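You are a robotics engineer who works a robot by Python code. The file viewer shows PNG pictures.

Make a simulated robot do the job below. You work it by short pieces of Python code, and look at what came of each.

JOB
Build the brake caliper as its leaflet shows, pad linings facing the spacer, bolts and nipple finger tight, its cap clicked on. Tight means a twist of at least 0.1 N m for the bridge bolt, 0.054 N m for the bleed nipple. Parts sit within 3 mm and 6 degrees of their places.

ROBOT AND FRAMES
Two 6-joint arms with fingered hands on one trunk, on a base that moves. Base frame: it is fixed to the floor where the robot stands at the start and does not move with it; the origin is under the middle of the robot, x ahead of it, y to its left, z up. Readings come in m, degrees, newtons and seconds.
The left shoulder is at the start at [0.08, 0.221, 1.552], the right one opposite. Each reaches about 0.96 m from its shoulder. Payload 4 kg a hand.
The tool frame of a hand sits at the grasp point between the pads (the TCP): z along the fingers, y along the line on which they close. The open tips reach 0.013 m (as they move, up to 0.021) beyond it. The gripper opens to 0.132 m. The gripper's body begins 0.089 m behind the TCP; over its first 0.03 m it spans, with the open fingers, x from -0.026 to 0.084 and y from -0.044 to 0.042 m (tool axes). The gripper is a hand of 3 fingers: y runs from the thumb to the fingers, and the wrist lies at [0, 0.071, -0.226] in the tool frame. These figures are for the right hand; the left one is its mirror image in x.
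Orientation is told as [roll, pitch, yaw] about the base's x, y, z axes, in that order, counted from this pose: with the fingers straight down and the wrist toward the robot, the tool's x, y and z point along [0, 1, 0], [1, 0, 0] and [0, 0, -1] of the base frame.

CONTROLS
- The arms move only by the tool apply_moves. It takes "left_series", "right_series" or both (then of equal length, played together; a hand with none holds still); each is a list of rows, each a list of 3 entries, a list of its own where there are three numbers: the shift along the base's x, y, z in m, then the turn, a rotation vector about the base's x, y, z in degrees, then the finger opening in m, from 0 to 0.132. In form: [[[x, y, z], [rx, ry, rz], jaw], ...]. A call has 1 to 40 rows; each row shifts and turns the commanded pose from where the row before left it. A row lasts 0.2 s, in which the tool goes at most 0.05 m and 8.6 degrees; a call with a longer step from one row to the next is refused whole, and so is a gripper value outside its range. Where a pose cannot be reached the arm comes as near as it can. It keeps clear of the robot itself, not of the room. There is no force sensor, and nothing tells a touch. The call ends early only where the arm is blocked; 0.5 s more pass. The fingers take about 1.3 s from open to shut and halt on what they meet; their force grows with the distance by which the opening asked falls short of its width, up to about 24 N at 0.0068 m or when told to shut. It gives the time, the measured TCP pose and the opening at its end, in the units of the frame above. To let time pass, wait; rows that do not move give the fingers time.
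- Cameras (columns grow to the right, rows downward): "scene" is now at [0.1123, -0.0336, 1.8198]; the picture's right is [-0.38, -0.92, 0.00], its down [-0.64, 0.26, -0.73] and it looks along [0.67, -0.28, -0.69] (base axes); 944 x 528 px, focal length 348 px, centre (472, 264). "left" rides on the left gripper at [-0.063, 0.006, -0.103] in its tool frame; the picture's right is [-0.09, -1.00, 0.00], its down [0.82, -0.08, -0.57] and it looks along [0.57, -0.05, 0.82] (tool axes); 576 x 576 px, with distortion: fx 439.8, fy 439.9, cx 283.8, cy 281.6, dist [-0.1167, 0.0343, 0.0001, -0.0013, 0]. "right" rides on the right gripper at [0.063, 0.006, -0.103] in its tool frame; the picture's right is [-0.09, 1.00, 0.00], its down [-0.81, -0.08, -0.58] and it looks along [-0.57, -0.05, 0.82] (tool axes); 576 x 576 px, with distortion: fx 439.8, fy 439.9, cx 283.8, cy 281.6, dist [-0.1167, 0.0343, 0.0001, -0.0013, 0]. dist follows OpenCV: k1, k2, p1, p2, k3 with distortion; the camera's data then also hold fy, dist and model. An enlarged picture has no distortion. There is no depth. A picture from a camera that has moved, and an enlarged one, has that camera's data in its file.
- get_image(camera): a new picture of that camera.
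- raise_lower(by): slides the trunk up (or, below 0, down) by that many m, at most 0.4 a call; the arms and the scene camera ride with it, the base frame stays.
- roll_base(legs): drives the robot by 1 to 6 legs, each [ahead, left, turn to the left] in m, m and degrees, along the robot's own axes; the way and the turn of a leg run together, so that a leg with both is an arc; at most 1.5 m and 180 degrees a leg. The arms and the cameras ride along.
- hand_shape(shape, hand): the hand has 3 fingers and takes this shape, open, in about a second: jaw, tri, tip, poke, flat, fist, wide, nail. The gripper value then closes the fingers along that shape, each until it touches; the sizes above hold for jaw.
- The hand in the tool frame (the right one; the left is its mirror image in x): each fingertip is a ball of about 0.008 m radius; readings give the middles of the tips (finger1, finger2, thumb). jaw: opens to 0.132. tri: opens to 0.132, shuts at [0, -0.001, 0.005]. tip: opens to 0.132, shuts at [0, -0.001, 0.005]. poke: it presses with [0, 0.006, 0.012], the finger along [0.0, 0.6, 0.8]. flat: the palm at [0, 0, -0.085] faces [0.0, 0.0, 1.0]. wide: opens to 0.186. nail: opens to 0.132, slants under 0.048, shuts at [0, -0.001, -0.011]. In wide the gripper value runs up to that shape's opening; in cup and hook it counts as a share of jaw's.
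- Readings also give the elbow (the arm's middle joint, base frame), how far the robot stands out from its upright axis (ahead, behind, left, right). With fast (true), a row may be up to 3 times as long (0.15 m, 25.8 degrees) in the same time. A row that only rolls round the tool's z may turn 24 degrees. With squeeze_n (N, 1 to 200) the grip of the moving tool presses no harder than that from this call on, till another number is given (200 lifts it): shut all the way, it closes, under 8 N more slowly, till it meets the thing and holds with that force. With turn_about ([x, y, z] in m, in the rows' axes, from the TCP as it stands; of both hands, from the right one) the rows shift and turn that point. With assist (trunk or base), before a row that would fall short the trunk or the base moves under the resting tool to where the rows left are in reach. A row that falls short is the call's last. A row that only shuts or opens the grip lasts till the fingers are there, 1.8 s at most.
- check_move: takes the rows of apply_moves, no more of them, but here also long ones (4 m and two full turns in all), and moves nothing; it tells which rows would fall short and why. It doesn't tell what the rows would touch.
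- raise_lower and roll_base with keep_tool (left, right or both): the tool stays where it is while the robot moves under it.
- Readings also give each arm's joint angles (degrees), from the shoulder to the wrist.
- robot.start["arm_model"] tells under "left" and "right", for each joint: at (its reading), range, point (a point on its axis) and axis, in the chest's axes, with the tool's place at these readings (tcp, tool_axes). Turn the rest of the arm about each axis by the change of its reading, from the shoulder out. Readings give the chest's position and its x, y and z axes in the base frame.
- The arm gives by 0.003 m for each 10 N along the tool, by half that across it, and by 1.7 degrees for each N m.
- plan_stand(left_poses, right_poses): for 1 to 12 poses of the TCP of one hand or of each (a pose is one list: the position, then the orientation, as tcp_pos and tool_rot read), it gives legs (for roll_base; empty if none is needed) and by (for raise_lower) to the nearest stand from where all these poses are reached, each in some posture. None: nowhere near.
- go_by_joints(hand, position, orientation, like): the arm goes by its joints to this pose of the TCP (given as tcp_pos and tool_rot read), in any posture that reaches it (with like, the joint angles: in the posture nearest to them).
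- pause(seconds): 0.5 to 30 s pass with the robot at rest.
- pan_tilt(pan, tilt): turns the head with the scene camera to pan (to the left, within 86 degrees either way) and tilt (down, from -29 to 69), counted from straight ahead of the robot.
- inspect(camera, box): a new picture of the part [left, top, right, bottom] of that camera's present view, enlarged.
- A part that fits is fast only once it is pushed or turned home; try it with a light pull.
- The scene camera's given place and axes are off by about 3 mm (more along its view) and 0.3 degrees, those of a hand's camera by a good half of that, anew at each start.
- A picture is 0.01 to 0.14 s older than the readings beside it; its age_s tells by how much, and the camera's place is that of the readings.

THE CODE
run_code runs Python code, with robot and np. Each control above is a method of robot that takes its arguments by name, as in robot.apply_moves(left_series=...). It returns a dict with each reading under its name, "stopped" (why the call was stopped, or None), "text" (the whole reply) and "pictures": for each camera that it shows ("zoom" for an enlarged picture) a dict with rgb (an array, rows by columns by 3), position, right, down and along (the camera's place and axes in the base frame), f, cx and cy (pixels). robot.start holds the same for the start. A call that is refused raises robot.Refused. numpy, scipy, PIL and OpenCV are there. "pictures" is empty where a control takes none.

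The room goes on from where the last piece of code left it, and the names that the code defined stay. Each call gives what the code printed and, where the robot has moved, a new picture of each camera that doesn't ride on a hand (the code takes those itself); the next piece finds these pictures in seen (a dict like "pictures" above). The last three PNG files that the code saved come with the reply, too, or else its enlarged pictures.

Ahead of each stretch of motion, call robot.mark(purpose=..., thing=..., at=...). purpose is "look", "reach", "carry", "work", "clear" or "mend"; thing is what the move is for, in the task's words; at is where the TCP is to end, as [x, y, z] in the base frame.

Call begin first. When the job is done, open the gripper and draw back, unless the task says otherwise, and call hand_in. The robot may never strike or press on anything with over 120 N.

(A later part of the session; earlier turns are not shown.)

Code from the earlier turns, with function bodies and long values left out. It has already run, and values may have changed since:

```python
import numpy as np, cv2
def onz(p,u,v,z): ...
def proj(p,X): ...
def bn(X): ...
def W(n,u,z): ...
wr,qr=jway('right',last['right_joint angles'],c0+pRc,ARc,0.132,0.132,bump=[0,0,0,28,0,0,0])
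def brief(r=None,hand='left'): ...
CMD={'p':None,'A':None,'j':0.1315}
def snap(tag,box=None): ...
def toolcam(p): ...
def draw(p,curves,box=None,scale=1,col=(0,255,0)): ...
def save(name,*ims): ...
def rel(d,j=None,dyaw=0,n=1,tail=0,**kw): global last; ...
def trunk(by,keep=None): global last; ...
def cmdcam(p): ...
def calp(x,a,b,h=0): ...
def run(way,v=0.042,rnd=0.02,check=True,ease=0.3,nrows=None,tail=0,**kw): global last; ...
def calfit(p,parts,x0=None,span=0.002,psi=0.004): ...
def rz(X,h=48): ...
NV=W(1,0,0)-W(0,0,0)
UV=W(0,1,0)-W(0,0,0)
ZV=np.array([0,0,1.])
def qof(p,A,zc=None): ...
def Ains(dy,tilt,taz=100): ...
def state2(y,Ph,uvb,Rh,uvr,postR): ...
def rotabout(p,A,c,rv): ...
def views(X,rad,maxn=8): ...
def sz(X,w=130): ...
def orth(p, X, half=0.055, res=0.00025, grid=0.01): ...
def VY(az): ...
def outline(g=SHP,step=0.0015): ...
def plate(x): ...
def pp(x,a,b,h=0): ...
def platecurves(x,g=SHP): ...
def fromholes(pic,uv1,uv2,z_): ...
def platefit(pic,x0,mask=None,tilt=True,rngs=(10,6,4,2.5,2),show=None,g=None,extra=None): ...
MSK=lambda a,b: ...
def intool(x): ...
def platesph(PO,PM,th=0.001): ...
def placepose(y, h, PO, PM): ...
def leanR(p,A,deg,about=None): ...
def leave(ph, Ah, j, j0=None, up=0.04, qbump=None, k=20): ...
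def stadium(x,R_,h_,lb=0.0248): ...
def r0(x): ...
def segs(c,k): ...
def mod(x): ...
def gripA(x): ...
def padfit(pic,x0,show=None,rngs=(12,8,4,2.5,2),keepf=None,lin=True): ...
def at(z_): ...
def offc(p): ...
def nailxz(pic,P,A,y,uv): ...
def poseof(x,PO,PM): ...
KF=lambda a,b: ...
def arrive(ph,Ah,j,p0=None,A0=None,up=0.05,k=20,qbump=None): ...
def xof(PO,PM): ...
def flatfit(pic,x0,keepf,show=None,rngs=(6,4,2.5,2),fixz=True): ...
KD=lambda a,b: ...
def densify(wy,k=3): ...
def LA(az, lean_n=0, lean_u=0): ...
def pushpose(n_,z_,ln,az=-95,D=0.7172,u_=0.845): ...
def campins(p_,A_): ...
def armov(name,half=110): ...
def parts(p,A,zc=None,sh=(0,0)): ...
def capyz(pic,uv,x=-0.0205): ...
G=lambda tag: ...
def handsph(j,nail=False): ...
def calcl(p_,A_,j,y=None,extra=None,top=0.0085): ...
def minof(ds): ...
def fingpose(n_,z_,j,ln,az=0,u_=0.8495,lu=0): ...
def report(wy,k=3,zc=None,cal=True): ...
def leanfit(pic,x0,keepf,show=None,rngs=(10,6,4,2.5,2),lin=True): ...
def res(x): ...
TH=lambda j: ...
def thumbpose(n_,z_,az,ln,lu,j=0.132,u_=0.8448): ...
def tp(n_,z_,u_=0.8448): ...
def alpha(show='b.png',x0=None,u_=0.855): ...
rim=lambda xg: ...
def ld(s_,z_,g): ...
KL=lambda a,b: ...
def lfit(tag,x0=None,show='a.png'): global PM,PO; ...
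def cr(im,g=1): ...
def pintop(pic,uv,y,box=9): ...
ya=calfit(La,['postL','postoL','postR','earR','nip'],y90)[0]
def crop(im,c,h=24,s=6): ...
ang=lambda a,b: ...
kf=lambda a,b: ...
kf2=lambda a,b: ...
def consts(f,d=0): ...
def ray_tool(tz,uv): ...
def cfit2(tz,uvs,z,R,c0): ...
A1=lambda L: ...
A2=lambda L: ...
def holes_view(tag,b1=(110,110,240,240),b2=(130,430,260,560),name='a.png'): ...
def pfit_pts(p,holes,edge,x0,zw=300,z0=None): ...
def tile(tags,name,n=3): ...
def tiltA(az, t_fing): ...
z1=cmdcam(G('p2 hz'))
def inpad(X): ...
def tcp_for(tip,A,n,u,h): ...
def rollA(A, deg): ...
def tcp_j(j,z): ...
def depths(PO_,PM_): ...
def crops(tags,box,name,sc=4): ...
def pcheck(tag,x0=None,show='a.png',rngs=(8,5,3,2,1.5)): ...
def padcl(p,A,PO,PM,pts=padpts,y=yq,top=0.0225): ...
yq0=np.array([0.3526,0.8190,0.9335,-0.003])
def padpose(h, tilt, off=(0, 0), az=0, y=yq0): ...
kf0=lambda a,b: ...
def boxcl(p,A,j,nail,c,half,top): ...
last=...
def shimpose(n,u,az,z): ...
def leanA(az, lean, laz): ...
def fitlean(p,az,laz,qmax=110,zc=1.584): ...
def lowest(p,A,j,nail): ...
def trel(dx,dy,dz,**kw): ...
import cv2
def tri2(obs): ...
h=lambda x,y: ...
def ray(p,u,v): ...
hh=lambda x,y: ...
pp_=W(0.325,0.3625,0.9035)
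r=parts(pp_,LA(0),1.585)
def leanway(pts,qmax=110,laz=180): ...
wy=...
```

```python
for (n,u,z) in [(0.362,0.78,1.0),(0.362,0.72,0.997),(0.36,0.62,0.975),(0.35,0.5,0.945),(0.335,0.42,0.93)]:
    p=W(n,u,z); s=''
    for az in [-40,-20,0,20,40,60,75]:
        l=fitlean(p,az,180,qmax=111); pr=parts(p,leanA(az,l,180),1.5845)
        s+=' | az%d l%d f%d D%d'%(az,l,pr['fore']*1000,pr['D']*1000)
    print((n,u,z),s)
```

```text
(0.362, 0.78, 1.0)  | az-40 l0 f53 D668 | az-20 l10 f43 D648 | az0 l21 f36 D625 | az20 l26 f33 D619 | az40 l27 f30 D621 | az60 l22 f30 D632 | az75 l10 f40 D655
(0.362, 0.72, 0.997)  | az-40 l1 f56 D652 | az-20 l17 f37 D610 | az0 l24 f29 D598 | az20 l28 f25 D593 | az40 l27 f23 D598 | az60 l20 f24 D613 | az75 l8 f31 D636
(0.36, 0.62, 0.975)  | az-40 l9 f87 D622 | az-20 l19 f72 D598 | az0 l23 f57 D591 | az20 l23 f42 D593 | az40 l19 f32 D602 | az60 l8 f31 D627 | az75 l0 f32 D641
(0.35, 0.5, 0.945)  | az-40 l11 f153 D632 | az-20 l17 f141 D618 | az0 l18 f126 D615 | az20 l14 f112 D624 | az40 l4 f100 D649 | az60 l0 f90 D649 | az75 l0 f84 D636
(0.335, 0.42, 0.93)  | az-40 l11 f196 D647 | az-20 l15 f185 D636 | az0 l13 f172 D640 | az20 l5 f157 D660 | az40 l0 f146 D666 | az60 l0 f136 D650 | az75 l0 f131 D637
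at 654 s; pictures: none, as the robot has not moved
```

```python
wy=leanway([(0.3655,0.8163,0.999,-1.5,0.132),(0.365,0.80,0.999,-15,0.128),(0.363,0.755,0.997,-42,0.118),(0.36,0.63,0.975,-54,0.10),(0.352,0.5,0.945,-56,0.09),(0.338,0.41,0.93,-42,0.088),(0.328,0.372,0.925,-15,0.088),(0.325,0.3625,0.923,0,0.088)],qmax=112)
report(wy,k=3,zc=1.5845)
print(last['chest position'],last['trunk travel left (down, up)'])
```

```text
(0.3655, 0.8163, 0.999, -1.5) lean 0.0
(0.365, 0.8, 0.999, -15) lean 0.0
(0.363, 0.755, 0.997, -42) lean 0.0
(0.36, 0.63, 0.975, -54) lean 0.0
(0.352, 0.5, 0.945, -56) lean 0.0
(0.338, 0.41, 0.93, -42) lean 7.0
(0.328, 0.372, 0.925, -15) lean 9.0
(0.325, 0.3625, 0.923, 0) lean 0.0
q6 [None, 106, 111, 111, 112, 111, 111, 109, 107, 107, 108, 108, 109, 110, 110, 111, 111, 111, 112, 112, 111, 112, 112, 111]
D [None, 718, 711, 707, 702, 697, 686, 674, 662, 653, 647, 644, 647, 653, 662, 661, 662, 664, 665, 666, 665, 676, 685, 695]
fore [None, 109, 100, 92, 85, 78, 65, 56, 52, 57, 71, 91, 113, 136, 160, 173, 187, 201, 202, 204, 205, 204, 204, 204]
{'house': 0.0318, 'stack': 0.0274, 'pins': 0.0204, 'posts': 0.0136, 'boss': 0.0367, 'ears': 0.0547, 'base': 0.0593, 'rib': 0.0863, 'board': 0.1063, 'wall': 0.0285}
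[0.4529, 0.2173, 1.5466] [-0.8, 0.04]
at 654 s; pictures: none, as the robot has not moved
```

```python
robot.mark(purpose='clear',thing='shim',at=[float(v) for v in W(0.3655,0.8163,0.999)])
trunk(0.0375,'right')
snap('s3 after')
zc_=rz(W(0.372,0.819,0.965),40)
robot.mark(purpose='reach',thing='bridge',at=[float(v) for v in W(0.325,0.3625,0.9035)])
last=robot.hand_shape(shape='jaw',hand='left'); CMD['j']=0.132
print(bn(CMD['p']),last['chest position'])
run(wy[1:],v=0.04)
brief()
snap('br hov')
save('a.png',G('s3 after')['rgb'],zc_['rgb']); save('b.png',G('br hov')['rgb'])
```

```text
t 655.5 stopped None | tcp [0.3656 0.8169 0.9993] rot [-0.6, -0.1, -42.3] open 0.0521 tips [[-0.0115, 0.0337, -0.0094], [0.0122, 0.0338, -0.0071], [0.0004, -0.0346, -0.009]] q [86.8, 45.9, 0.0, 29.4, -18.6, -110.7, -29.6] chest z 1.5846 {}
   err mm [0.1 0.6 0.6] [-0.837, 0.003]
[0.3655 0.8163 0.9987] [0.4524, 0.2181, 1.5846]
t 662.4 stopped None | tcp [0.3185 0.3601 0.9272] rot [-0.1, -0.4, -41.0] open 0.089 tips [[-0.0124, 0.0519, 0.0047], [0.0118, 0.0522, 0.0043], [0.0001, -0.0528, 0.0032]] q [41.0, 29.8, 0.0, 45.1, 13.0, -112.5, 19.4] chest z 1.5846 {}
   err mm (n,u,z) [-6.5 -2.4  4.2] rows 28
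t 662.4 stopped None | tcp [0.3185 0.3601 0.9272] rot [-0.1, -0.4, -41.0] open 0.089 tips [[-0.0124, 0.0519, 0.0047], [0.0118, 0.0522, 0.0043], [0.0001, -0.0528, 0.0032]] q [41.0, 29.8, 0.0, 45.1, 13.0, -112.5, 19.4] chest z 1.5846 {}
at 662 s; pictures: scene, a.png, b.png
```

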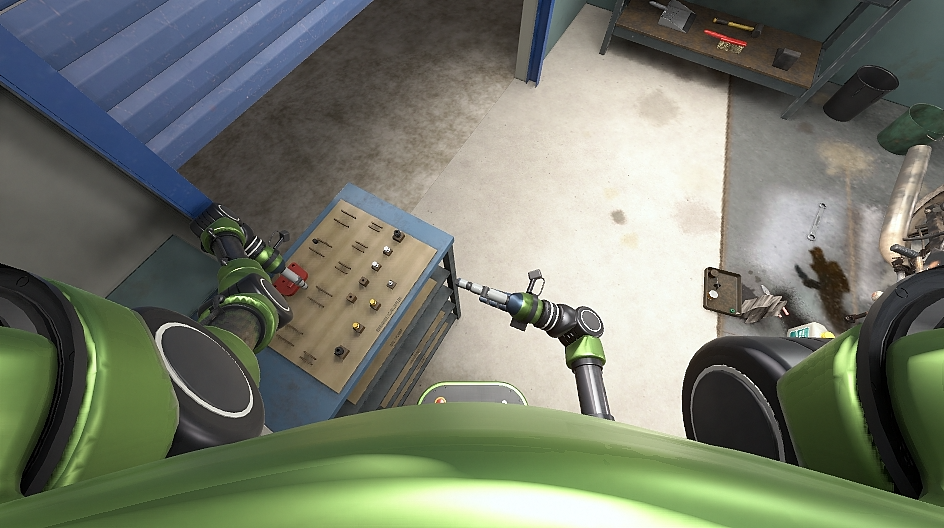

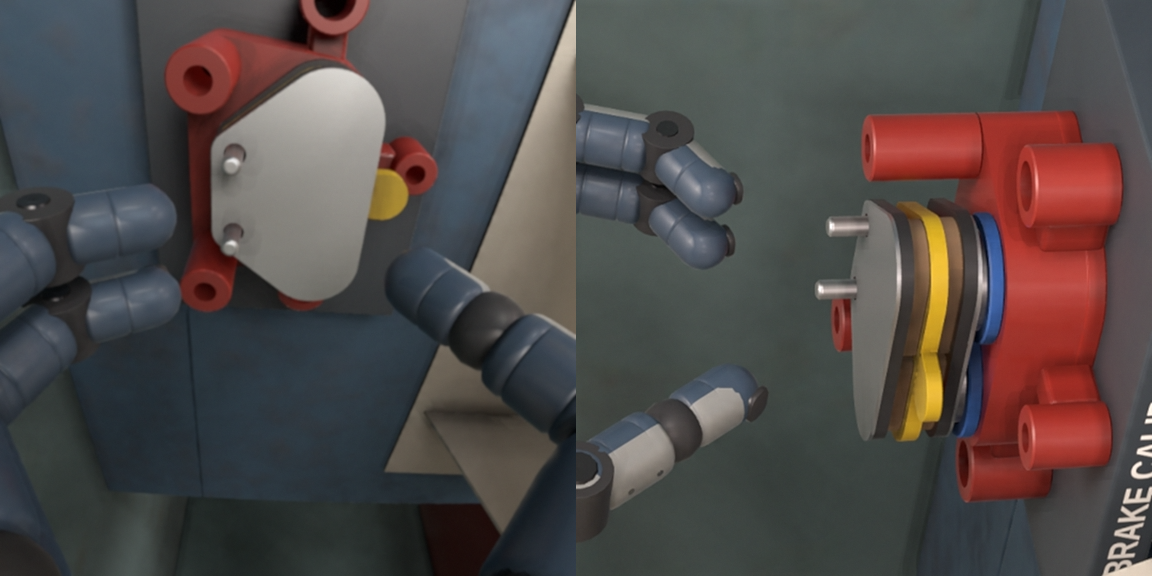

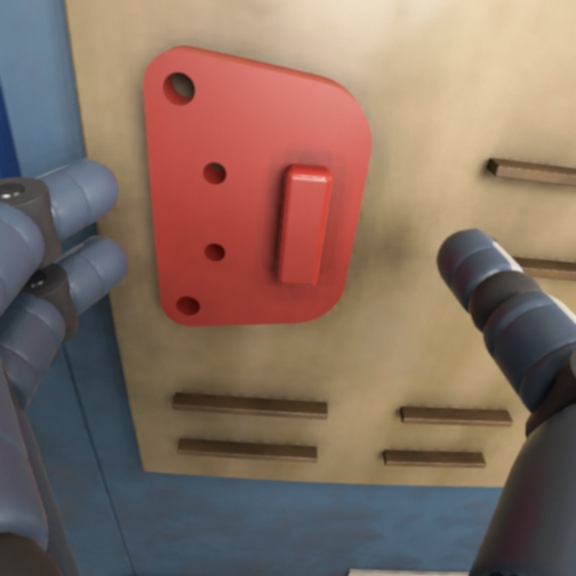

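```python
g=G('br hov'); print(bn(g['tcp']),bn(g['cmd']))
r=robot.get_image(camera='right'); print(bn(np.array(r['left_tcp_pos'])),r['left_tool_rot'],r['left_joint angles'],bn(np.array(r['left_elbow'])))
print(last['text'][:1500])
wr=np.array(r['left_tcp_pos'])+g['A']@np.array([0,0.071,-0.226]); print('wrist',bn(wr))
z1=sz(wr,70)
try:
    z2=rz(wr,120); save('b.png',z2['rgb'],r['pictures']['right']['rgb'])
except Exception as e: print(e); save('b.png',r['pictures']['right']['rgb'])
save('a.png',z1['rgb'])
```

```text
[0.3185 0.3601 0.9272] [0.325  0.3625 0.923 ]
Traceback (most recent call last):
  File "code456", line 2, in <module>
    r=robot.get_image(camera='right'); print(bn(np.array(r['left_tcp_pos'])),r['left_tool_rot'],r['left_joint angles'],bn(np.array(r['left_elbow'])))
                                                         ~^^^^^^^^^^^^^^^^
KeyError: 'left_tcp_pos'
at 662 s; pictures: none, as the robot has not moved
```

```python
print(last['text'][:1800])
wr=np.array(last['left_tcp_pos'])+g['A']@np.array([0,0.071,-0.226]); print('wrist',bn(wr))
z1=sz(wr,70)
print(proj(r['pictures']['right'],wr))
save('b.png',r['pictures']['right']['rgb'])
save('a.png',z1['rgb'])
```

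```text
time: 662.4
left_tcp_pos: [0.8679, -0.3192, 0.9272]
left_tool_rot: [-0.1, -0.4, -41.0]
left_opening: 0.089
left_shape: jaw
left_fingertips: [[-0.0124, 0.0519, 0.0047], [0.0118, 0.0522, 0.0043], [0.0001, -0.0528, 0.0032]]
left_joint angles: [41.0, 29.8, 0.0, 45.1, 13.0, -112.5, 19.4]
left_elbow: [0.7634, -0.0908, 1.2743]
right_tcp_pos: [0.3777, -0.1215, 1.1032]
right_tool_rot: [46.0, 66.8, -168.6]
right_opening: 0.1318
right_shape: jaw
right_fingertips: [[0.0128, 0.0743, 0.005], [-0.0113, 0.074, 0.0052], [-0.0003, -0.0761, 0.0036]]
right_joint angles: [1.4, -26.7, 0.0, 100.6, 115.0, -84.5, 52.2]
right_elbow: [0.2461, 0.3101, 1.2317]
left joints allow a turn about the tool's z of: [190.0, -150.0]
trunk travel left (down, up): [-0.837, 0.003]
robot x, y, heading: [0.4512, 0.2178, -100.5]
stands out: [0.551, 0.29, 0.637, 0.3]
chest position: [0.4446, 0.22, 1.5846]
chest axes: [[-0.1845, -0.9828, 0.0004], [0.9828, -0.1845, 0.0037], [-0.0036, 0.0011, 1.0]]
head pan, tilt: [0.0, 66.1]
wrist [0.3879 0.3599 1.1537]
[123.5919 110.7732]
at 662 s; pictures: b.png, a.png
```

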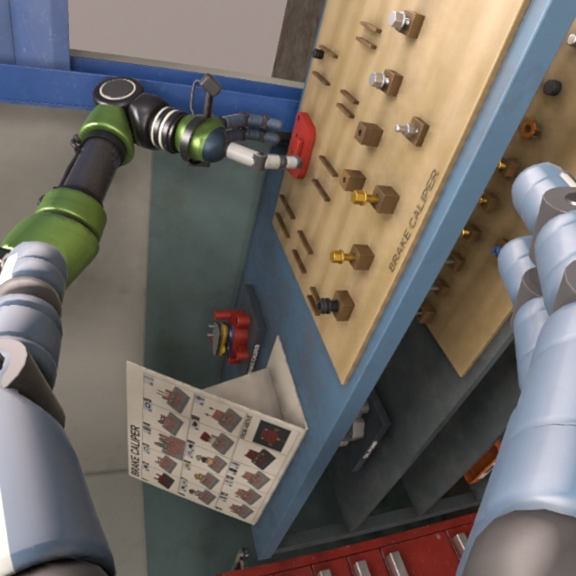

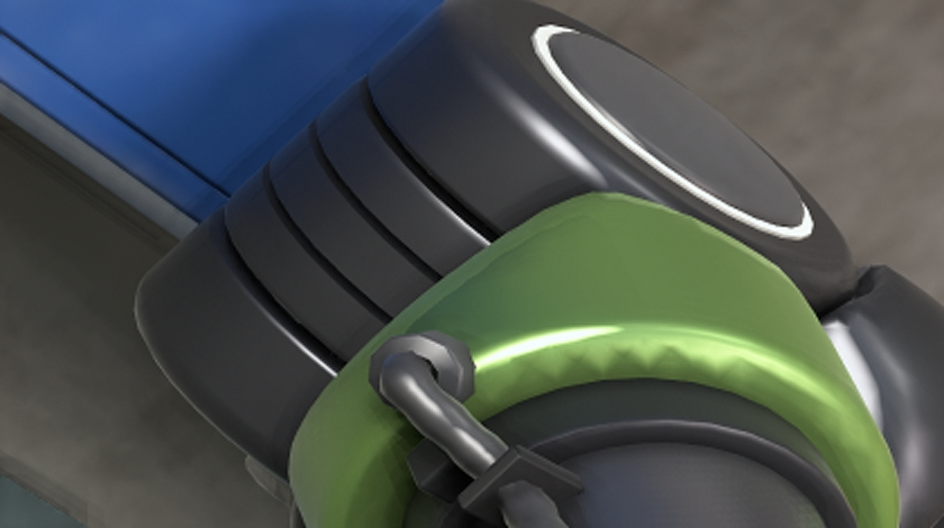

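```python
g=G('br hov')
def broutline(k=12):
    pts=[];ang=np.radians(8.0)
    def arc(c,r,a0,a1): return [(c[0]+r*np.cos(a),c[1]+r*np.sin(a)) for a in np.linspace(a0,a1,k)]
    cf=(-0.0397,0.0258); rf=0.016; cb=(0,0.0378); rb=0.0095
    s=np.pi/2+ang
    pts+=arc(cb,rb,0,s)+arc(cf,rf,s,np.pi)+arc((cf[0],-cf[1]),rf,np.pi,2*np.pi-s)+arc((0,-cb[1]),rb,2*np.pi-s,2*np.pi)
    pts=np.array(pts+[pts[0]]); out=[]
    for a,b in zip(pts[:-1],pts[1:]):
        m=max(1,int(np.linalg.norm(b-a)/0.002)); out+=[a+(b-a)*t for t in np.arange(m)/m]
    return np.array(out+[out[0]])
BOL=broutline()
from scipy.spatial.transform import Rotation as Rot
def brpose(x):
    # x: n,u,z(top),yaw,tilt about n,tilt about u
    M=np.column_stack([NV,UV,ZV])@Rot.from_rotvec([x[4],x[5],0]).as_matrix()@Rot.from_rotvec([0,0,x[3]]).as_matrix()
    return W(*x[:3]),M
BH=[(0,0.0378,0.0043),(0,-0.0378,0.0043),(-0.0099,0.0139,0.0034),(-0.0099,-0.0139,0.0034)]
def brcurves(O,M):
    cs=[O+np.c_[BOL,np.zeros(len(BOL))]@M.T]
    for a,b,r in BH:
        t=np.linspace(0,2*np.pi,40); cs.append(O+np.c_[a+r*np.cos(t),b+r*np.sin(t),0*t]@M.T)
    return cs
from scipy.optimize import least_squares
def brfit_pts(pic,uvs,x0,flat=True,zfix=None):
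    def f(x):
        O,M=brpose(x); e=[]
        for (a,b,_),uv in zip(BH,uvs):
            if uv is not None: e+=list(proj(pic,O+M@np.array([a,b,0]))-np.array(uv))
        e+=[x[4]*(3000 if flat else 10),x[5]*(3000 if flat else 10)]
        if zfix is not None: e.append((x[2]-zfix)*1e4)
        return e
    s=least_squares(f,x0,x_scale=[.001]*3+[.01]*3); return s.x,s.fun
xb,e=brfit_pts(g,[(188,305.5),(178.5,88),(215,252),(215,173)],[0.3476,0.3625,0.9023,0,0,0]); print(xb,np.round(e,1))
im=draw(g,brcurves(*brpose(xb)),box=(120,30,400,340),scale=3); save('a.png',im)
for n in [0.30,0.305,0.31]:
    print(n,[(z,int(qof(W(n,0.3625,z),LA(0),1.5846)[5])) for z in [0.903,0.91,0.918,0.925]])
```

```text
[ 0.3512  0.3598  0.9042  0.0009 -0.      0.    ] [ 0.2  0.3  0.3  0.  -0.2 -0.2 -0.4 -0.1 -0.   0. ]
0.3 [(0.903, -108), (0.91, -110), (0.918, -112), (0.925, -114)]
0.305 [(0.903, -108), (0.91, -109), (0.918, -111), (0.925, -113)]
0.31 [(0.903, -107), (0.91, -109), (0.918, -111), (0.925, -112)]
at 662 s; pictures: a.png
```

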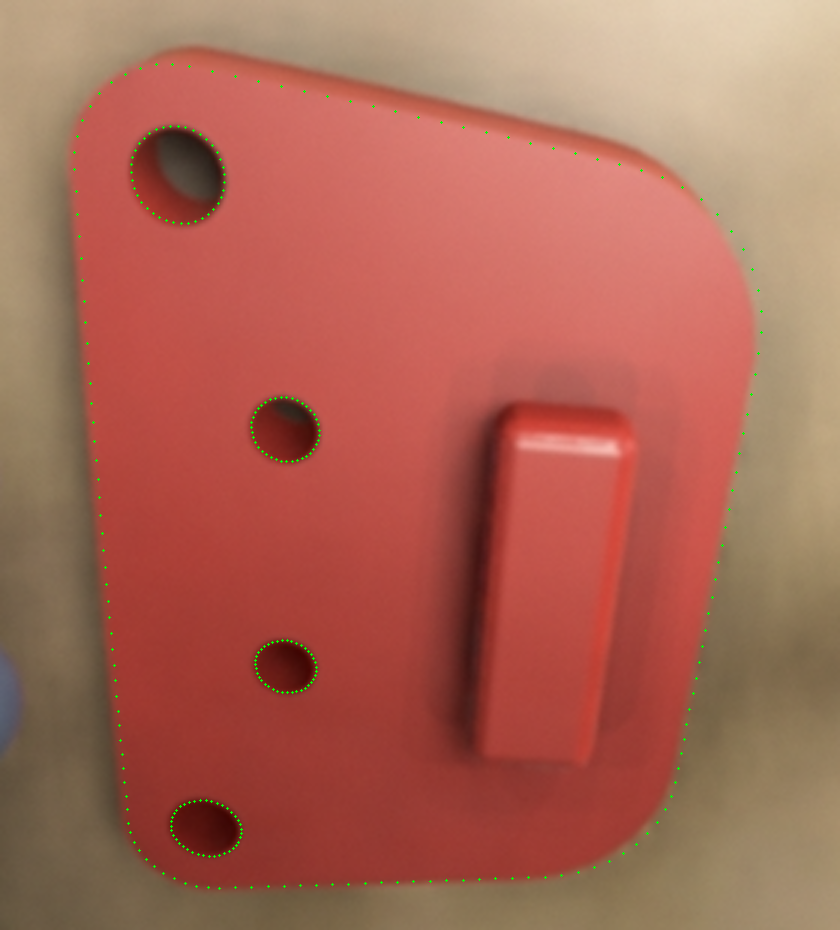

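```python
robot.mark(purpose='mend',thing='bridge',at=[float(v) for v in W(0.308,0.3608,0.9033)])
run([(W(0.311,0.361,0.921),LA(0),0.112),(W(0.308,0.3608,0.918),LA(0),0.118)],nrows=3,tail=1)
print(last['chest position'],last['chest axes'])
snap('br hov2'); g=G('br hov2')
wr=np.array(last['left_tcp_pos'])+g['A']@np.array([0,0.071,-0.226]); print('wrist',bn(wr))
z1=sz(wr,70)
save('a.png',g['rgb']); save('b.png',z1['rgb'])
```

```text
t 663.7 stopped None | tcp [0.3071 0.3601 0.9191] rot [-0.3, -0.1, -40.9] open 0.1192 tips [[-0.0125, 0.0674, 0.005], [0.0117, 0.0671, 0.0042], [0.0001, -0.0678, 0.0048]] q [40.3, 26.5, 0.0, 49.6, 13.7, -113.6, 20.5] chest z 1.584 {}
   err mm (n,u,z) [-0.9 -0.7  1.1] rows 4
[0.4526, 0.2174, 1.584] [[-0.1838, -0.983, -0.0013], [0.983, -0.1838, -0.0009], [0.0006, -0.0015, 1.0]]
wrist [0.3777 0.3608 1.1452]
at 664 s; pictures: scene, a.png, b.png
```

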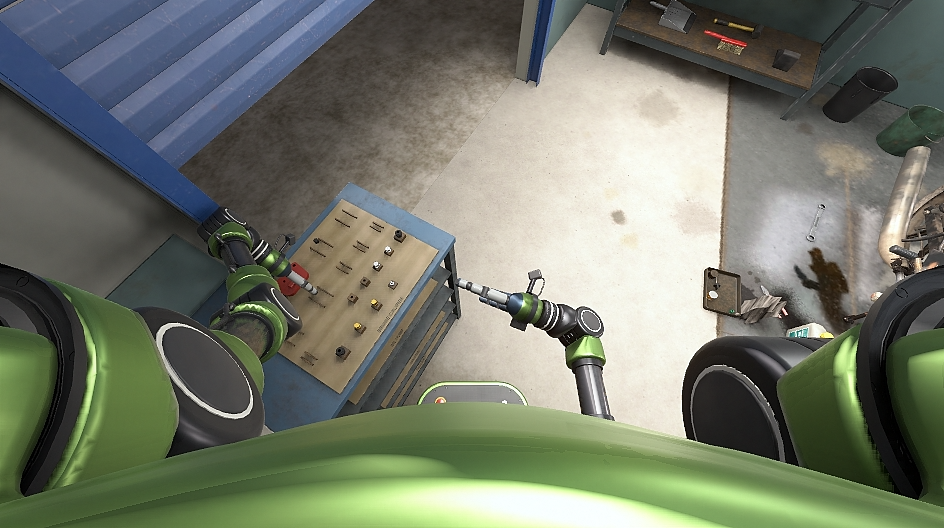

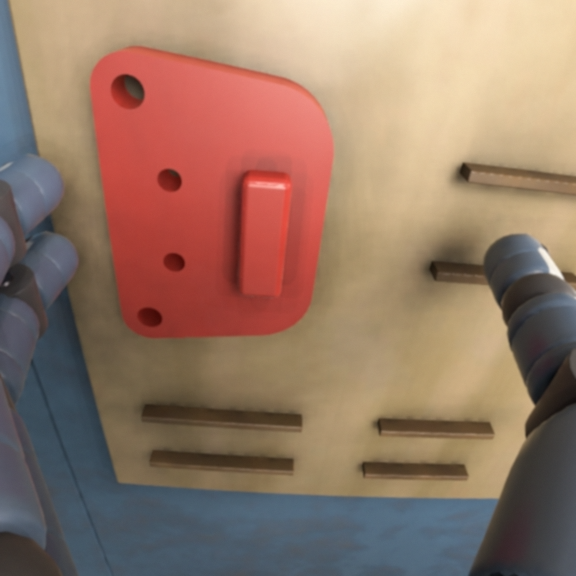

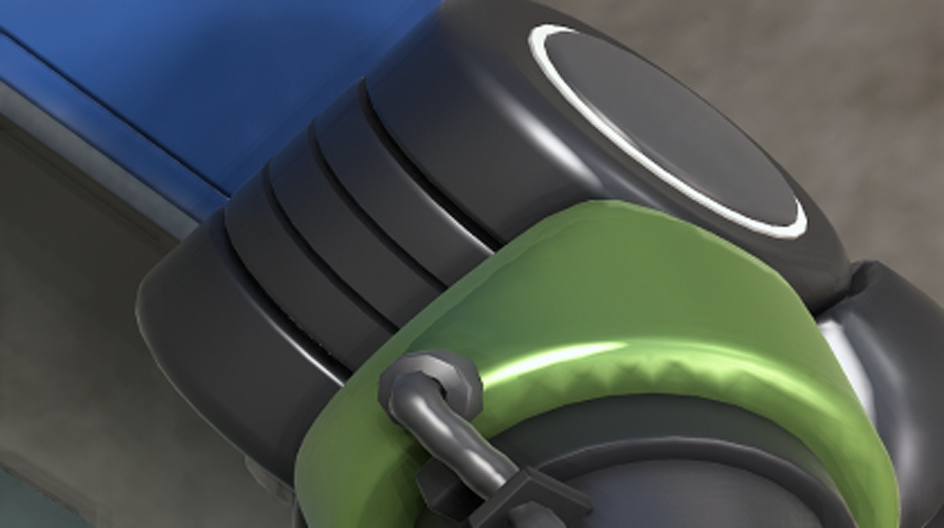

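```python
xb,e=brfit_pts(g,[(149.5,317),(127,91.5),(174,262),(169.5,180)],[0.3476,0.3625,0.9023,0,0,0]); print(xb,np.round(e,1))
xb2,e=brfit_pts(g,[(149.5,317),(127,91.5),(174,262),(169.5,180)],[0.3476,0.3625,0.9023,0,0,0],zfix=0.9023); print(xb2,np.round(e,1))
for q in [(465,166),(570,177),(437,266),(490,270)]: print(q,bn(onz(g,*q,0.8984)))
print('mat back',bn(onz(g,40,200,0.8904)),bn(onz(g,100,420,0.8904)))
for t in last['left_fingertips']: print(bn(g['tcp']+g['A']@np.array(t)))
```

```text
[ 0.3514  0.3603  0.9034 -0.0009 -0.     -0.    ] [ 0.2  0.2  0.2 -0.1 -0.1 -0.1 -0.3  0.1 -0.  -0. ]
[0.3517 0.3607 0.9023 0.0002 0.     0.    ] [ 0.4 -0.8  0.4  0.8 -0.2 -0.8 -0.5  0.1  0.   0.   0.2]
(465, 166) [0.2555 0.336  0.8984]
(570, 177) [0.221  0.3355 0.8984]
(437, 266) [0.2543 0.3713 0.8984]
(490, 270) [0.235  0.3712 0.8984]
mat back [0.3888 0.3618 0.8904] [0.3866 0.4769 0.8904]
[0.3744 0.3472 0.9143]
[0.3743 0.3714 0.915 ]
[0.2393 0.3607 0.9142]
at 664 s; pictures: none, as the robot has not moved
```

```python
robot.mark(purpose='reach',thing='bridge',at=[float(v) for v in W(0.308,0.358,0.903)])
run([(W(0.308,0.358,0.912),LA(0),0.118),(W(0.308,0.358,0.903),LA(0),0.118)],nrows=3,tail=1)
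snap('br low')
if abs(bn(np.array(last['left_tcp_pos']))[2]-0.903)<0.002:
    rel([0,0,0],j=0.0,n=1,tail=2,squeeze_n=200)
snap('br closed')
print(last['chest position'])
save('a.png',G('br low')['rgb'],G('br closed')['rgb'])
```

```text
t 664.7 stopped None | tcp [0.3069 0.3568 0.9051] rot [-0.3, -0.1, -40.9] open 0.1192 tips [[-0.0125, 0.0674, 0.005], [0.0117, 0.0671, 0.0042], [0.0001, -0.0678, 0.0048]] q [40.1, 28.1, 0.0, 44.3, 13.5, -110.0, 19.8] chest z 1.584 {}
   err mm (n,u,z) [-1.1 -1.2  2.1] rows 4
[0.4528, 0.217, 1.584]
at 665 s; pictures: scene, a.png
```

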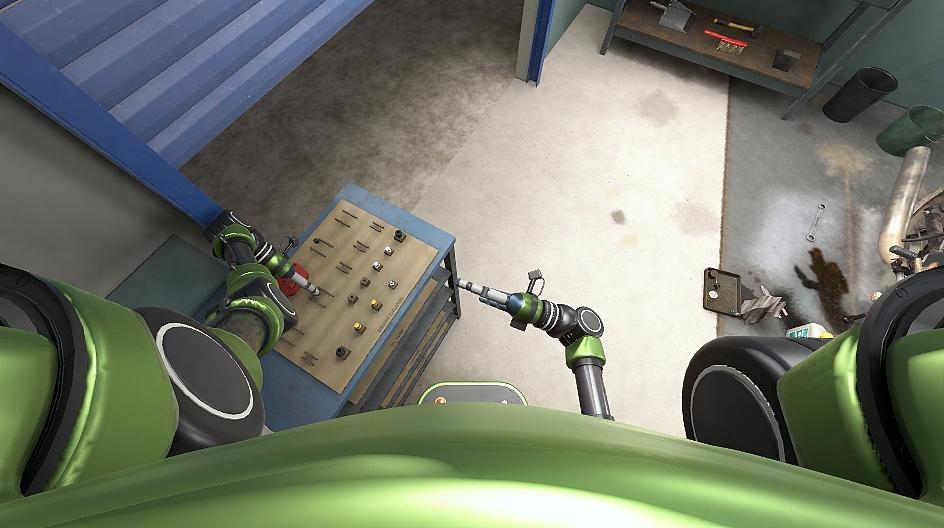

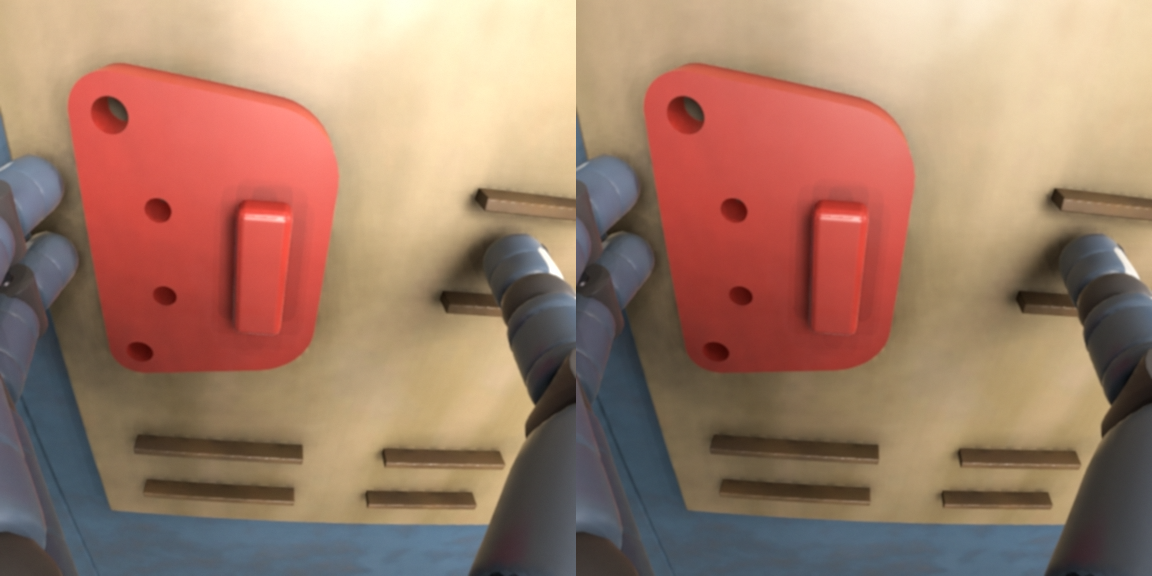

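```python
rel([0,0.0005,-0.0016],n=1,tail=1)
z=bn(np.array(last['left_tcp_pos']))[2]
if z<0.9047:
    rel([0,0,0],j=0.0,n=1,tail=2,squeeze_n=200)
snap('br closed')
print(last['chest position'])
save('a.png',G('br closed')['rgb'])
```

```text
t 665.3 stopped None | tcp [0.307  0.3563 0.9025] rot [-0.3, -0.1, -40.9] open 0.1192 tips [[-0.0125, 0.0674, 0.005], [0.0117, 0.0671, 0.0042], [0.0001, -0.0678, 0.0048]] q [40.1, 28.3, 0.0, 43.6, 13.5, -109.4, 19.6] chest z 1.584 {}
   err mm [-1.  -2.2  1.1]
t 668.4 stopped None | tcp [0.3072 0.3563 0.9025] rot [-0.3, -0.3, -40.9] open 0.0593 tips [[-0.0123, 0.038, 0.0045], [0.0118, 0.04, 0.0043], [0.0007, -0.0378, 0.0033]] q [40.1, 28.2, 0.0, 43.8, 13.4, -109.4, 19.7] chest z 1.584 {}
   err mm [-0.8 -2.2  1.1]
[0.4528, 0.2171, 1.584]
at 668 s; pictures: scene, a.png
```

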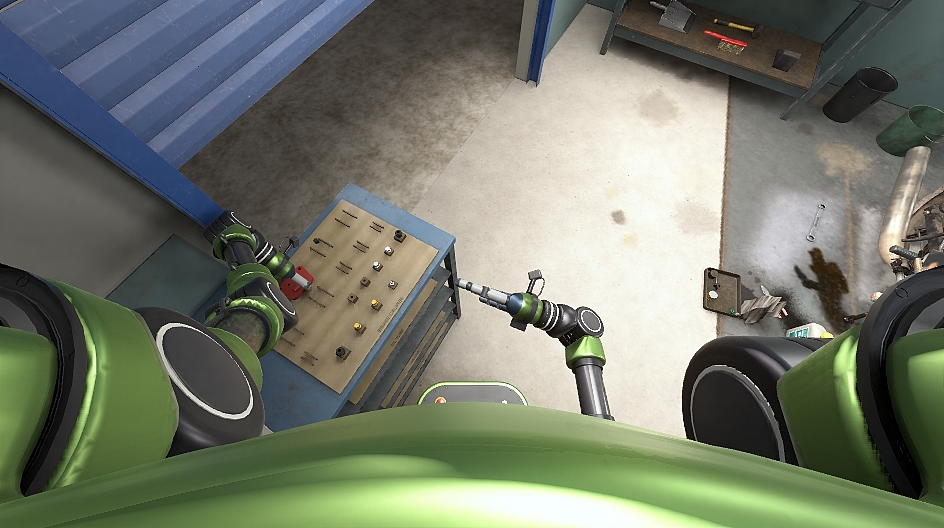

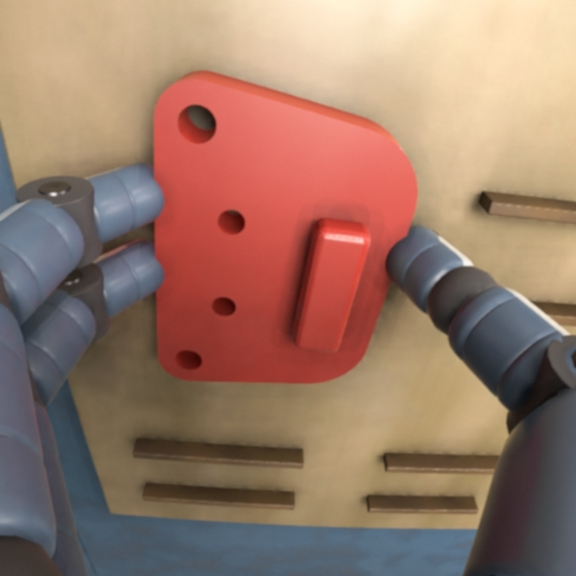

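```python
def holefind(pic,O,M,rad=1.7):
    # refine hole centres by edge fit
    return None
def bredge(pic,x0,flat=False,rngs=(6,4,2.5,2),show=None,zfix=None):
    img=pic['rgb'].astype(float)
    from scipy.ndimage import map_coordinates,gaussian_filter
    lum=gaussian_filter(img.mean(2),0.7); red=gaussian_filter(img[...,0]-0.5*(img[...,1]+img[...,2]),0.7)
    x=np.array(x0,float)
    for R in rngs:
        O,M=brpose(x); obs=[]
        for k,(a,b,r) in enumerate(BH):
            t=np.linspace(0,2*np.pi,36,endpoint=False); L=np.c_[a+r*np.cos(t),b+r*np.sin(t),0*t]
            uv=np.array([proj(pic,O+M@l) for l in L]); c=uv.mean(0)
            if c.min()<12 or c.max()>563: continue
            for l,q in zip(L,uv):
                nrm=(q-c)/np.linalg.norm(q-c); s=np.arange(-R,R+.01,.25); P=q+s[:,None]*nrm
                v=map_coordinates(lum,[P[:,1],P[:,0]],order=1); d=np.gradient(v)*4
                i=np.argmax(d)
                if 0<i<len(s)-1 and d[i]>4: obs.append((l,P[i],nrm))
        def f(y):
            O,M=brpose(y); e=[(proj(pic,O+M@l)-p)@nr for l,p,nr in obs]
            e+=[y[4]*(3e4 if flat else 1),y[5]*(3e4 if flat else 1)]
            if zfix is not None: e.append((y[2]-zfix)*1e5)
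            return e
        s=least_squares(f,x,x_scale=[.001]*3+[.01]*3,loss='soft_l1',f_scale=0.5); x=s.x
    return x,len(obs),float(np.sqrt(np.mean(np.square(s.fun[:len(obs)]))))
g=G('br closed')
x0,e=brfit_pts(g,[(188,359),(197,124),(223.5,306),(231,222)],[0.33,0.36,0.9023,0,0,0]); print(x0,np.round(e,1))
xc,no,rm=bredge(g,x0,flat=True); print(xc,no,rm)
def brtool(pic,x):
    O,M=brpose(x); return pic['A'].T@(O-pic['tcp']),pic['A'].T@M
PO_b,PM_b=brtool(g,xc); print(PO_b)
robot.mark(purpose='carry',thing='bridge',at=[float(v) for v in W(0.368,0.819,0.979)])
run([(W(0.308,0.359,0.9085),leanA(0,1.5,180),0.0),(W(0.310,0.361,0.916),leanA(0,5,180),0.0)],nrows=3,tail=1)
snap('br lifted')
last=robot.pause(seconds=1.0); brief()
snap('br lifted2')
save('a.png',G('br lifted')['rgb'],G('br lifted2')['rgb'])
```

```text
[ 0.3333  0.3624  0.9044 -0.0635 -0.      0.    ] [ 0.   0.3  0.1  0.2 -0.1 -0.2  0.  -0.2 -0.   0. ]
[ 0.3332  0.3622  0.9048 -0.0612 -0.      0.    ] 144 0.37491317592906725
[ 0.0061  0.0259 -0.0021]
t 669.7 stopped None | tcp [0.3088 0.3597 0.9174] rot [-0.3, -5.1, -40.8] open 0.059 tips [[-0.0123, 0.038, 0.0045], [0.0118, 0.04, 0.0043], [0.0007, -0.0378, 0.0033]] q [39.7, 22.4, 0.0, 56.8, 12.4, -111.7, 21.1] chest z 1.584 {}
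   err mm (n,u,z) [-1.2 -1.3  1.4] rows 4
t 670.7 stopped None | tcp [0.3086 0.3598 0.9175] rot [-0.3, -5.1, -40.8] open 0.059 tips [[-0.0123, 0.038, 0.0045], [0.0118, 0.04, 0.0043], [0.0007, -0.0378, 0.0033]] q [39.7, 22.4, 0.0, 56.7, 12.4, -111.7, 21.1] chest z 1.584 {}
at 671 s; pictures: scene, a.png
```

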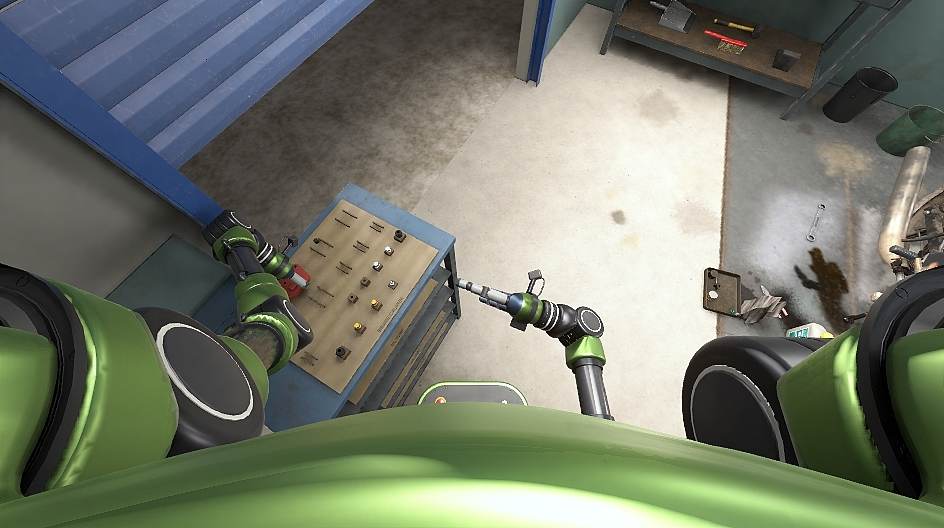

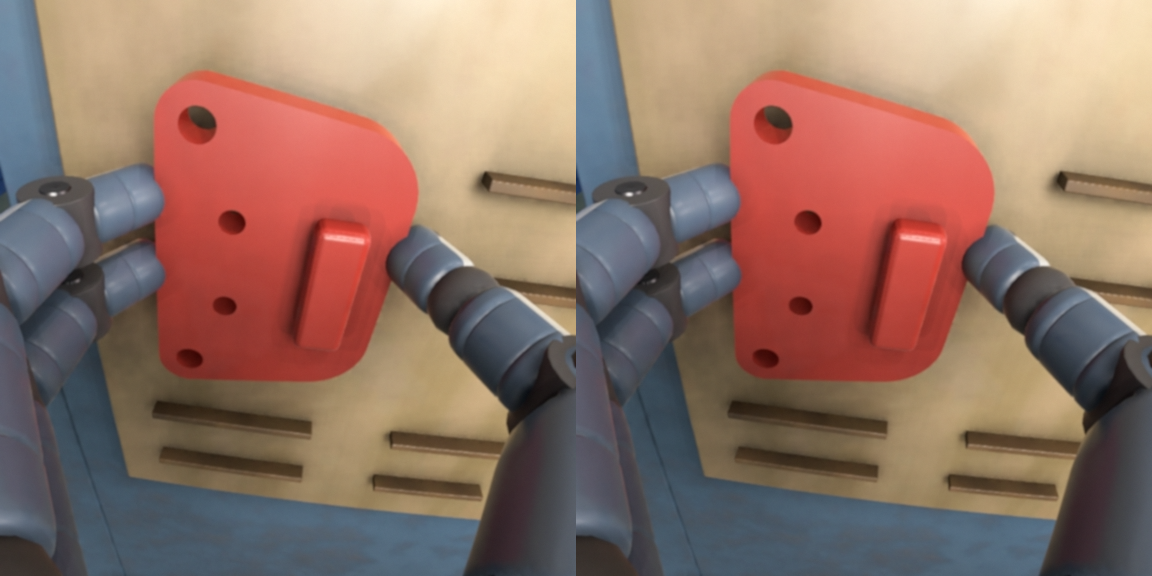

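```python
def brx(pic,PO,PM):
    O=pic['tcp']+pic['A']@PO; M=pic['A']@PM; B=np.column_stack([NV,UV,ZV]); Rm=B.T@M
    yaw=np.arctan2(Rm[1,0]-Rm[0,1],Rm[0,0]+Rm[1,1]); rv=Rot.from_matrix(Rm@Rot.from_rotvec([0,0,-yaw]).as_matrix()).as_rotvec()
    return np.array(list(bn(O))+[yaw,rv[0],rv[1]])
def brcheck(tag,PO=None,PM=None):
    pic=G(tag); x0=brx(pic,PO_b if PO is None else PO,PM_b if PM is None else PM)
    x,no,rm=bredge(pic,x0); po,pm=brtool(pic,x)
    rv=np.degrees(Rot.from_matrix(pm@PM_b.T).as_rotvec())
    print(tag,'x',np.round(x[:3],4),np.round(np.degrees(x[3:]),2),'PO',np.round(po,4),'rot vs ref(tool)',np.round(rv,2),no,round(rm,2)); return x,po,pm
for t in ['br closed','br lifted','br lifted2']: brcheck(t)
def leanway(pts,qmax=110,laz=180,lmin=0):
    out=[]
    for pt in pts:
        n,u,z,az,j=pt[:5]
        p=W(n,u,z); l=max(fitlean(p,az,laz,qmax=qmax),pt[5] if len(pt)>5 else 0)
        A=leanA(az,l,laz); out.append((p,A,j)); print((n,u,z,az),'lean',round(float(l),1),'wrist',np.round(bn(p+A@np.array([0,0.071,-0.226])),3))
    return out
wy=leanway([(0.310,0.361,0.916,0,0,5),(0.316,0.378,0.932,-14,0,9),(0.332,0.42,0.945,-38,0,10),(0.35,0.5,0.96,-55,0,4),(0.358,0.62,0.985,-56,0),(0.362,0.70,1.004,-52,0),(0.364,0.755,1.006,-40,0),(0.367,0.80,1.005,-14,0),(0.368,0.812,1.005,3.5,0)],qmax=110)
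report(wy,k=3,zc=1.5845)
```

```text
br closed x [0.3331 0.3619 0.9054] [-3.6  -0.67 -0.4 ] PO [ 0.0057  0.0259 -0.0028] rot vs ref(tool) [-0.4  -0.67  0.09] 144 0.34
br lifted x [0.3338 0.3628 0.9213] [-3.6  -1.63 -4.94] PO [ 0.0032  0.0252 -0.0017] rot vs ref(tool) [-0.15 -1.6   0.12] 144 0.3
br lifted2 x [0.3336 0.3629 0.9214] [-3.59 -1.56 -5.12] PO [ 0.0032  0.0252 -0.0017] rot vs ref(tool) [-0.33 -1.53  0.11] 144 0.29
(0.31, 0.361, 0.916, 0) lean 8.0 wrist [0.349 0.361 1.15 ]
(0.316, 0.378, 0.932, -14) lean 17.0 wrist [0.316 0.361 1.168]
(0.332, 0.42, 0.945, -38) lean 18.0 wrist [0.315 0.376 1.177]
(0.35, 0.5, 0.96, -55) lean 9.0 wrist [0.355 0.442 1.19 ]
(0.358, 0.62, 0.985, -56) lean 0.0 wrist [0.398 0.561 1.211]
(0.362, 0.7, 1.004, -52) lean 0.0 wrist [0.406 0.644 1.23 ]
(0.364, 0.755, 1.006, -40) lean 0.0 wrist [0.418 0.709 1.232]
(0.367, 0.8, 1.005, -14) lean 14.0 wrist [0.379 0.783 1.241]
(0.368, 0.812, 1.005, 3.5) lean 22.0 wrist [0.349 0.816 1.241]
q6 [110, 109, 109, 110, 110, 109, 110, 110, 109, 110, 110, 109, 110, 110, 109, 109, 108, 108, 108, 109, 109, 109, 110, 109, 109, 109, 109]
D [668, 665, 661, 650, 638, 626, 623, 620, 616, 617, 619, 622, 623, 627, 634, 634, 635, 638, 645, 652, 660, 656, 652, 647, 644, 641, 638]
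fore [201, 202, 202, 203, 205, 206, 204, 201, 199, 186, 173, 161, 139, 117, 98, 85, 74, 65, 60, 56, 55, 50, 48, 47, 46, 45, 43]
{'house': 0.0588, 'stack': 0.0503, 'pins': 0.0198, 'posts': 0.03, 'boss': 0.076, 'ears': 0.0661, 'base': 0.0883, 'rib': 0.098, 'board': 0.0786, 'wall': 0.0466}
at 671 s; pictures: none, as the robot has not moved
```

```python
tc=toolcam(G('br lifted2')); print({k:np.round(tc[k],4) for k in ['position','right','down','along']})
for t in ['br hov2','br low','br closed','br lifted','br lifted2','s3 after','s3 released']:
    g=G(t); print(t,np.round(g['A'].T@(np.array(g['position'])-g['tcp']),4),np.round(g['A'].T@np.array(g['along']),4))
def rows_to(wy_,p0=None,A0=None):
    p0=CMD['p'] if p0 is None else p0; A0=CMD['A'] if A0 is None else A0; rows=[]
    for p,A,j in wy_:
        rows.append([[float(v) for v in p-p0],[float(v) for v in np.degrees(Rot.from_matrix(A@A0.T).as_rotvec())],float(j)]); p0,A0=p,A
    return rows
for z in [0.996,1.0,1.005,1.01]:
    w2=wy[1:-2]+[(W(0.366,0.795,z+0.001),LA(-15),0),(W(0.3665,0.814,z),LA(3.4),0)]
    print(z,[(None if qof(p,A,1.584) is None else int(qof(p,A,1.584)[5]),round(float(parts(p,A,1.584)['D']),3) if parts(p,A,1.584) else None) for p,A,_ in w2[-2:]],robot.check_move(left_series=rows_to(w2))['text'][:260].replace('\n',' '))
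```

```text
{'position': array([-0.0602,  0.0055, -0.1026]), 'right': array([-0.0932, -0.9957,  0.0003]), 'down': array([ 0.8149, -0.0764, -0.5745]), 'along': array([ 0.572 , -0.0533,  0.8185])}
br hov2 [-0.0639  0.0063 -0.1026] [ 0.5722 -0.054   0.8183]
br low [-0.0625  0.007  -0.1019] [ 0.5721 -0.0531  0.8184]
br closed [-0.0607  0.0066 -0.1033] [ 0.5731 -0.053   0.8177]
br lifted [-0.0631  0.006  -0.1025] [ 0.5719 -0.0522  0.8186]
br lifted2 [-0.0631  0.006  -0.1025] [ 0.5718 -0.0524  0.8187]
s3 after [-0.0635  0.0055 -0.1016] [ 0.5733 -0.0547  0.8175]
s3 released [-0.064   0.0061 -0.1033] [ 0.5729 -0.0538  0.8179]
0.996 [(-111, 0.698), (-110, 0.715)] every row is in reach left fingertips at the last pose, as now bent (base frame): [[1.221, -0.038, 0.992], [1.237, -0.02, 0.992], [1.169, 0.017, 0.994]]
1.0 [(-112, 0.695), (-112, 0.713)] every row is in reach left fingertips at the last pose, as now bent (base frame): [[1.221, -0.038, 0.996], [1.237, -0.02, 0.996], [1.169, 0.017, 0.998]]
1.005 [(-113, 0.693), (-113, 0.711)] every row is in reach left fingertips at the last pose, as now bent (base frame): [[1.221, -0.038, 1.001], [1.237, -0.02, 1.001], [1.169, 0.017, 1.003]]
1.01 [(-114, 0.69), (-115, 0.708)] every row is in reach left fingertips at the last pose, as now bent (base frame): [[1.221, -0.038, 1.006], [1.237, -0.02, 1.006], [1.169, 0.017, 1.008]]
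at 671 s; pictures: scene
```

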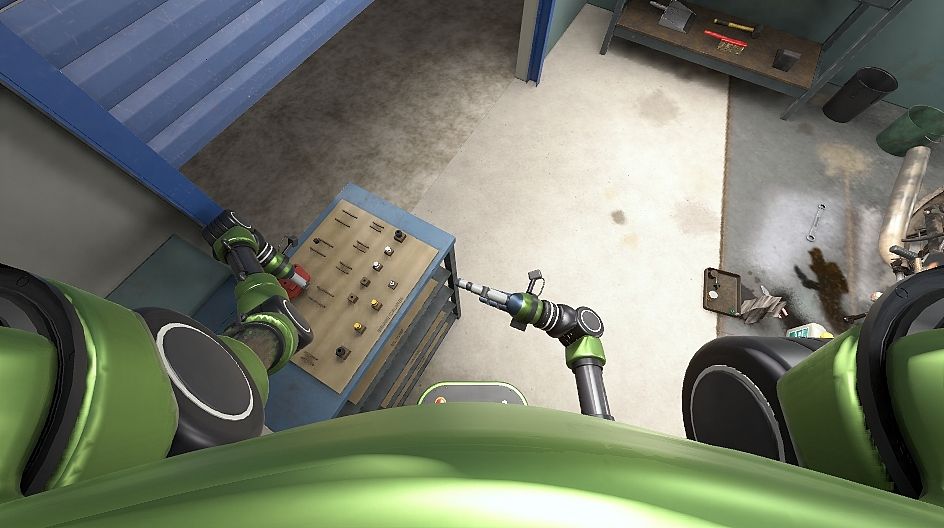

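```python
ga=G('s3 after'); gc=cmdcam(ga)
print(bn(ga['tcp']),bn(ga['cmd']),bn(ga['position']),bn(gc['position']))
ya,mod=calfit(gc,['postR','postoR','postL','earR','nip'],yq0); print(ya)
im=cv2.resize(ga['rgb'][120:280,170:290],None,fx=6,fy=6,interpolation=cv2.INTER_CUBIC)
for uv in [(231,166),(229,246)]:
    print(pintop(gc,uv,ya))
save('a.png',im)
```

```text
[0.3656 0.8169 0.9993] [0.3655 0.8163 0.9987] [0.369  0.7543 1.1016] [0.3696 0.7565 1.1016]
Traceback (most recent call last):
  File "code466", line 3, in <module>
    ya,mod=calfit(gc,['postR','postoR','postL','earR','nip'],yq0); print(ya)
           ~~~~~~^^^^^^^^^^^^^^^^^^^^^^^^^^^^^^^^^^^^^^^^^^^^^^^^
  File "code59", line 15, in calfit
    q=cmdcam(p); m=lambda y: calfeat(q,y,parts)
  File "code45", line 4, in cmdcam
    q={k:p[k] for k in p if k in ('f','fy','cx','cy','dist','rgb')}; A=p['cmdA']; M=np.array([p['right'],p['down'],p['along']]).T
                                                                       ~^^^^^^^^
KeyError: 'cmdA'
at 671 s; pictures: none, as the robot has not moved
```

```python
ya,mod=calfit(ga,['postR','postoR','postL','earR','nip'],yq0); print(ya)
im=cv2.resize(ga['rgb'][120:280,170:290],None,fx=6,fy=6,interpolation=cv2.INTER_CUBIC)
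save('a.png',im)
for uv in [(231,166),(229,246)]:
    try: print(pintop(ga,uv,ya))
    except Exception as e: print('err',e)
```

```text
fit med px 0.25, inliers 149/206
[ 0.3546  0.8183  0.9335 -0.0047]
[ 0.0277 -0.0165  0.044 ]
[0.0284 0.0106 0.044 ]
at 671 s; pictures: a.png
```

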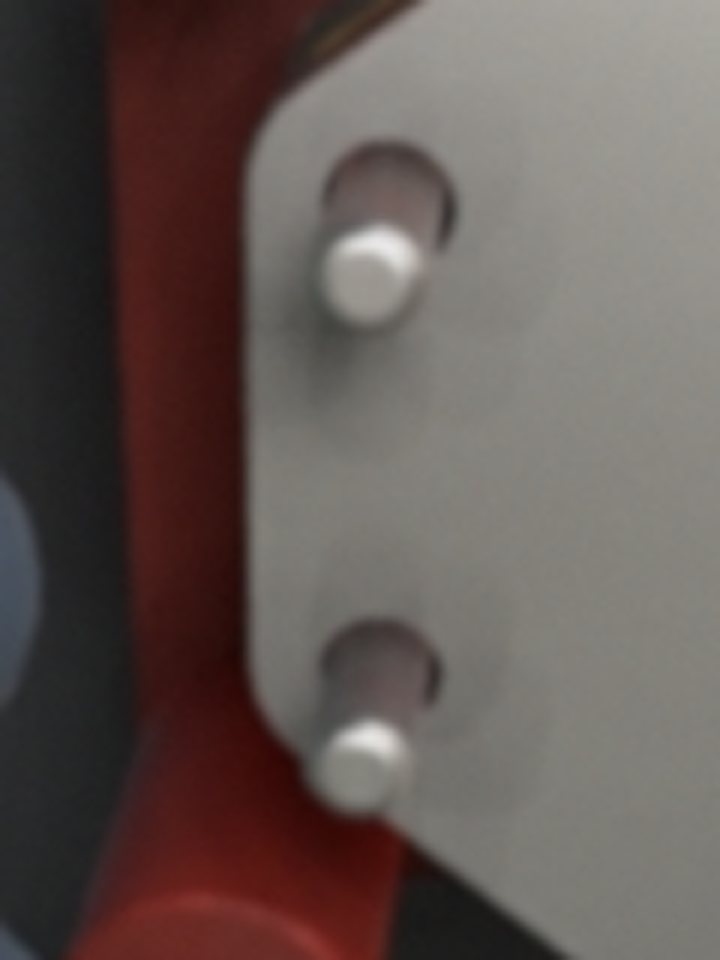

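```python
feat={(292,147):(0.0388,-0.0378,0.033),(265,323):(0.0388,0.0378,0.033),(450,186):(-0.002,-0.0616,-0.0041),(450,437):(-0.0438,0,-0.0059),(389,470):(-0.002,0.0616,-0.0041)}
def shifted(pic,d): q=dict(pic); q['position']=np.array(pic['position'])+d; return q
s=least_squares(lambda d:np.r_[np.concatenate([proj(shifted(zc_,d),calp(ya,*v))-np.array(k) for k,v in feat.items()]),d*100],np.zeros(3),x_scale=0.001); print(s.x,np.round(s.fun,1))
zs=shifted(zc_,s.x)
def incal(X,y):
    d=bn(X)-np.array(y[:3]); c,s_=np.cos(y[3]),np.sin(y[3]); return np.array([c*d[0]+s_*d[1],-s_*d[0]+c*d[1],d[2]])
PT=[]
for a,b in [((231,165.7),(252,225)),((229.4,247.3),(241,289))]:
    X,e=tri2([(gc,*a),(zs,*b)]); PT.append(X); print(np.round(incal(X,ya),4),np.round(e,4))
```

```text
[ 0.0075  0.0009 -0.0012] [ 0.5  1.4 -3.1 -1.9  1.9  1.   0.1  3.1  0.5 -3.9  0.8  0.1 -0.1]
[ 0.0279 -0.0166  0.044 ] [0.0003 0.0003]
[0.0282 0.0112 0.044 ] [0.0001 0.0001]
at 671 s; pictures: none, as the robot has not moved
```

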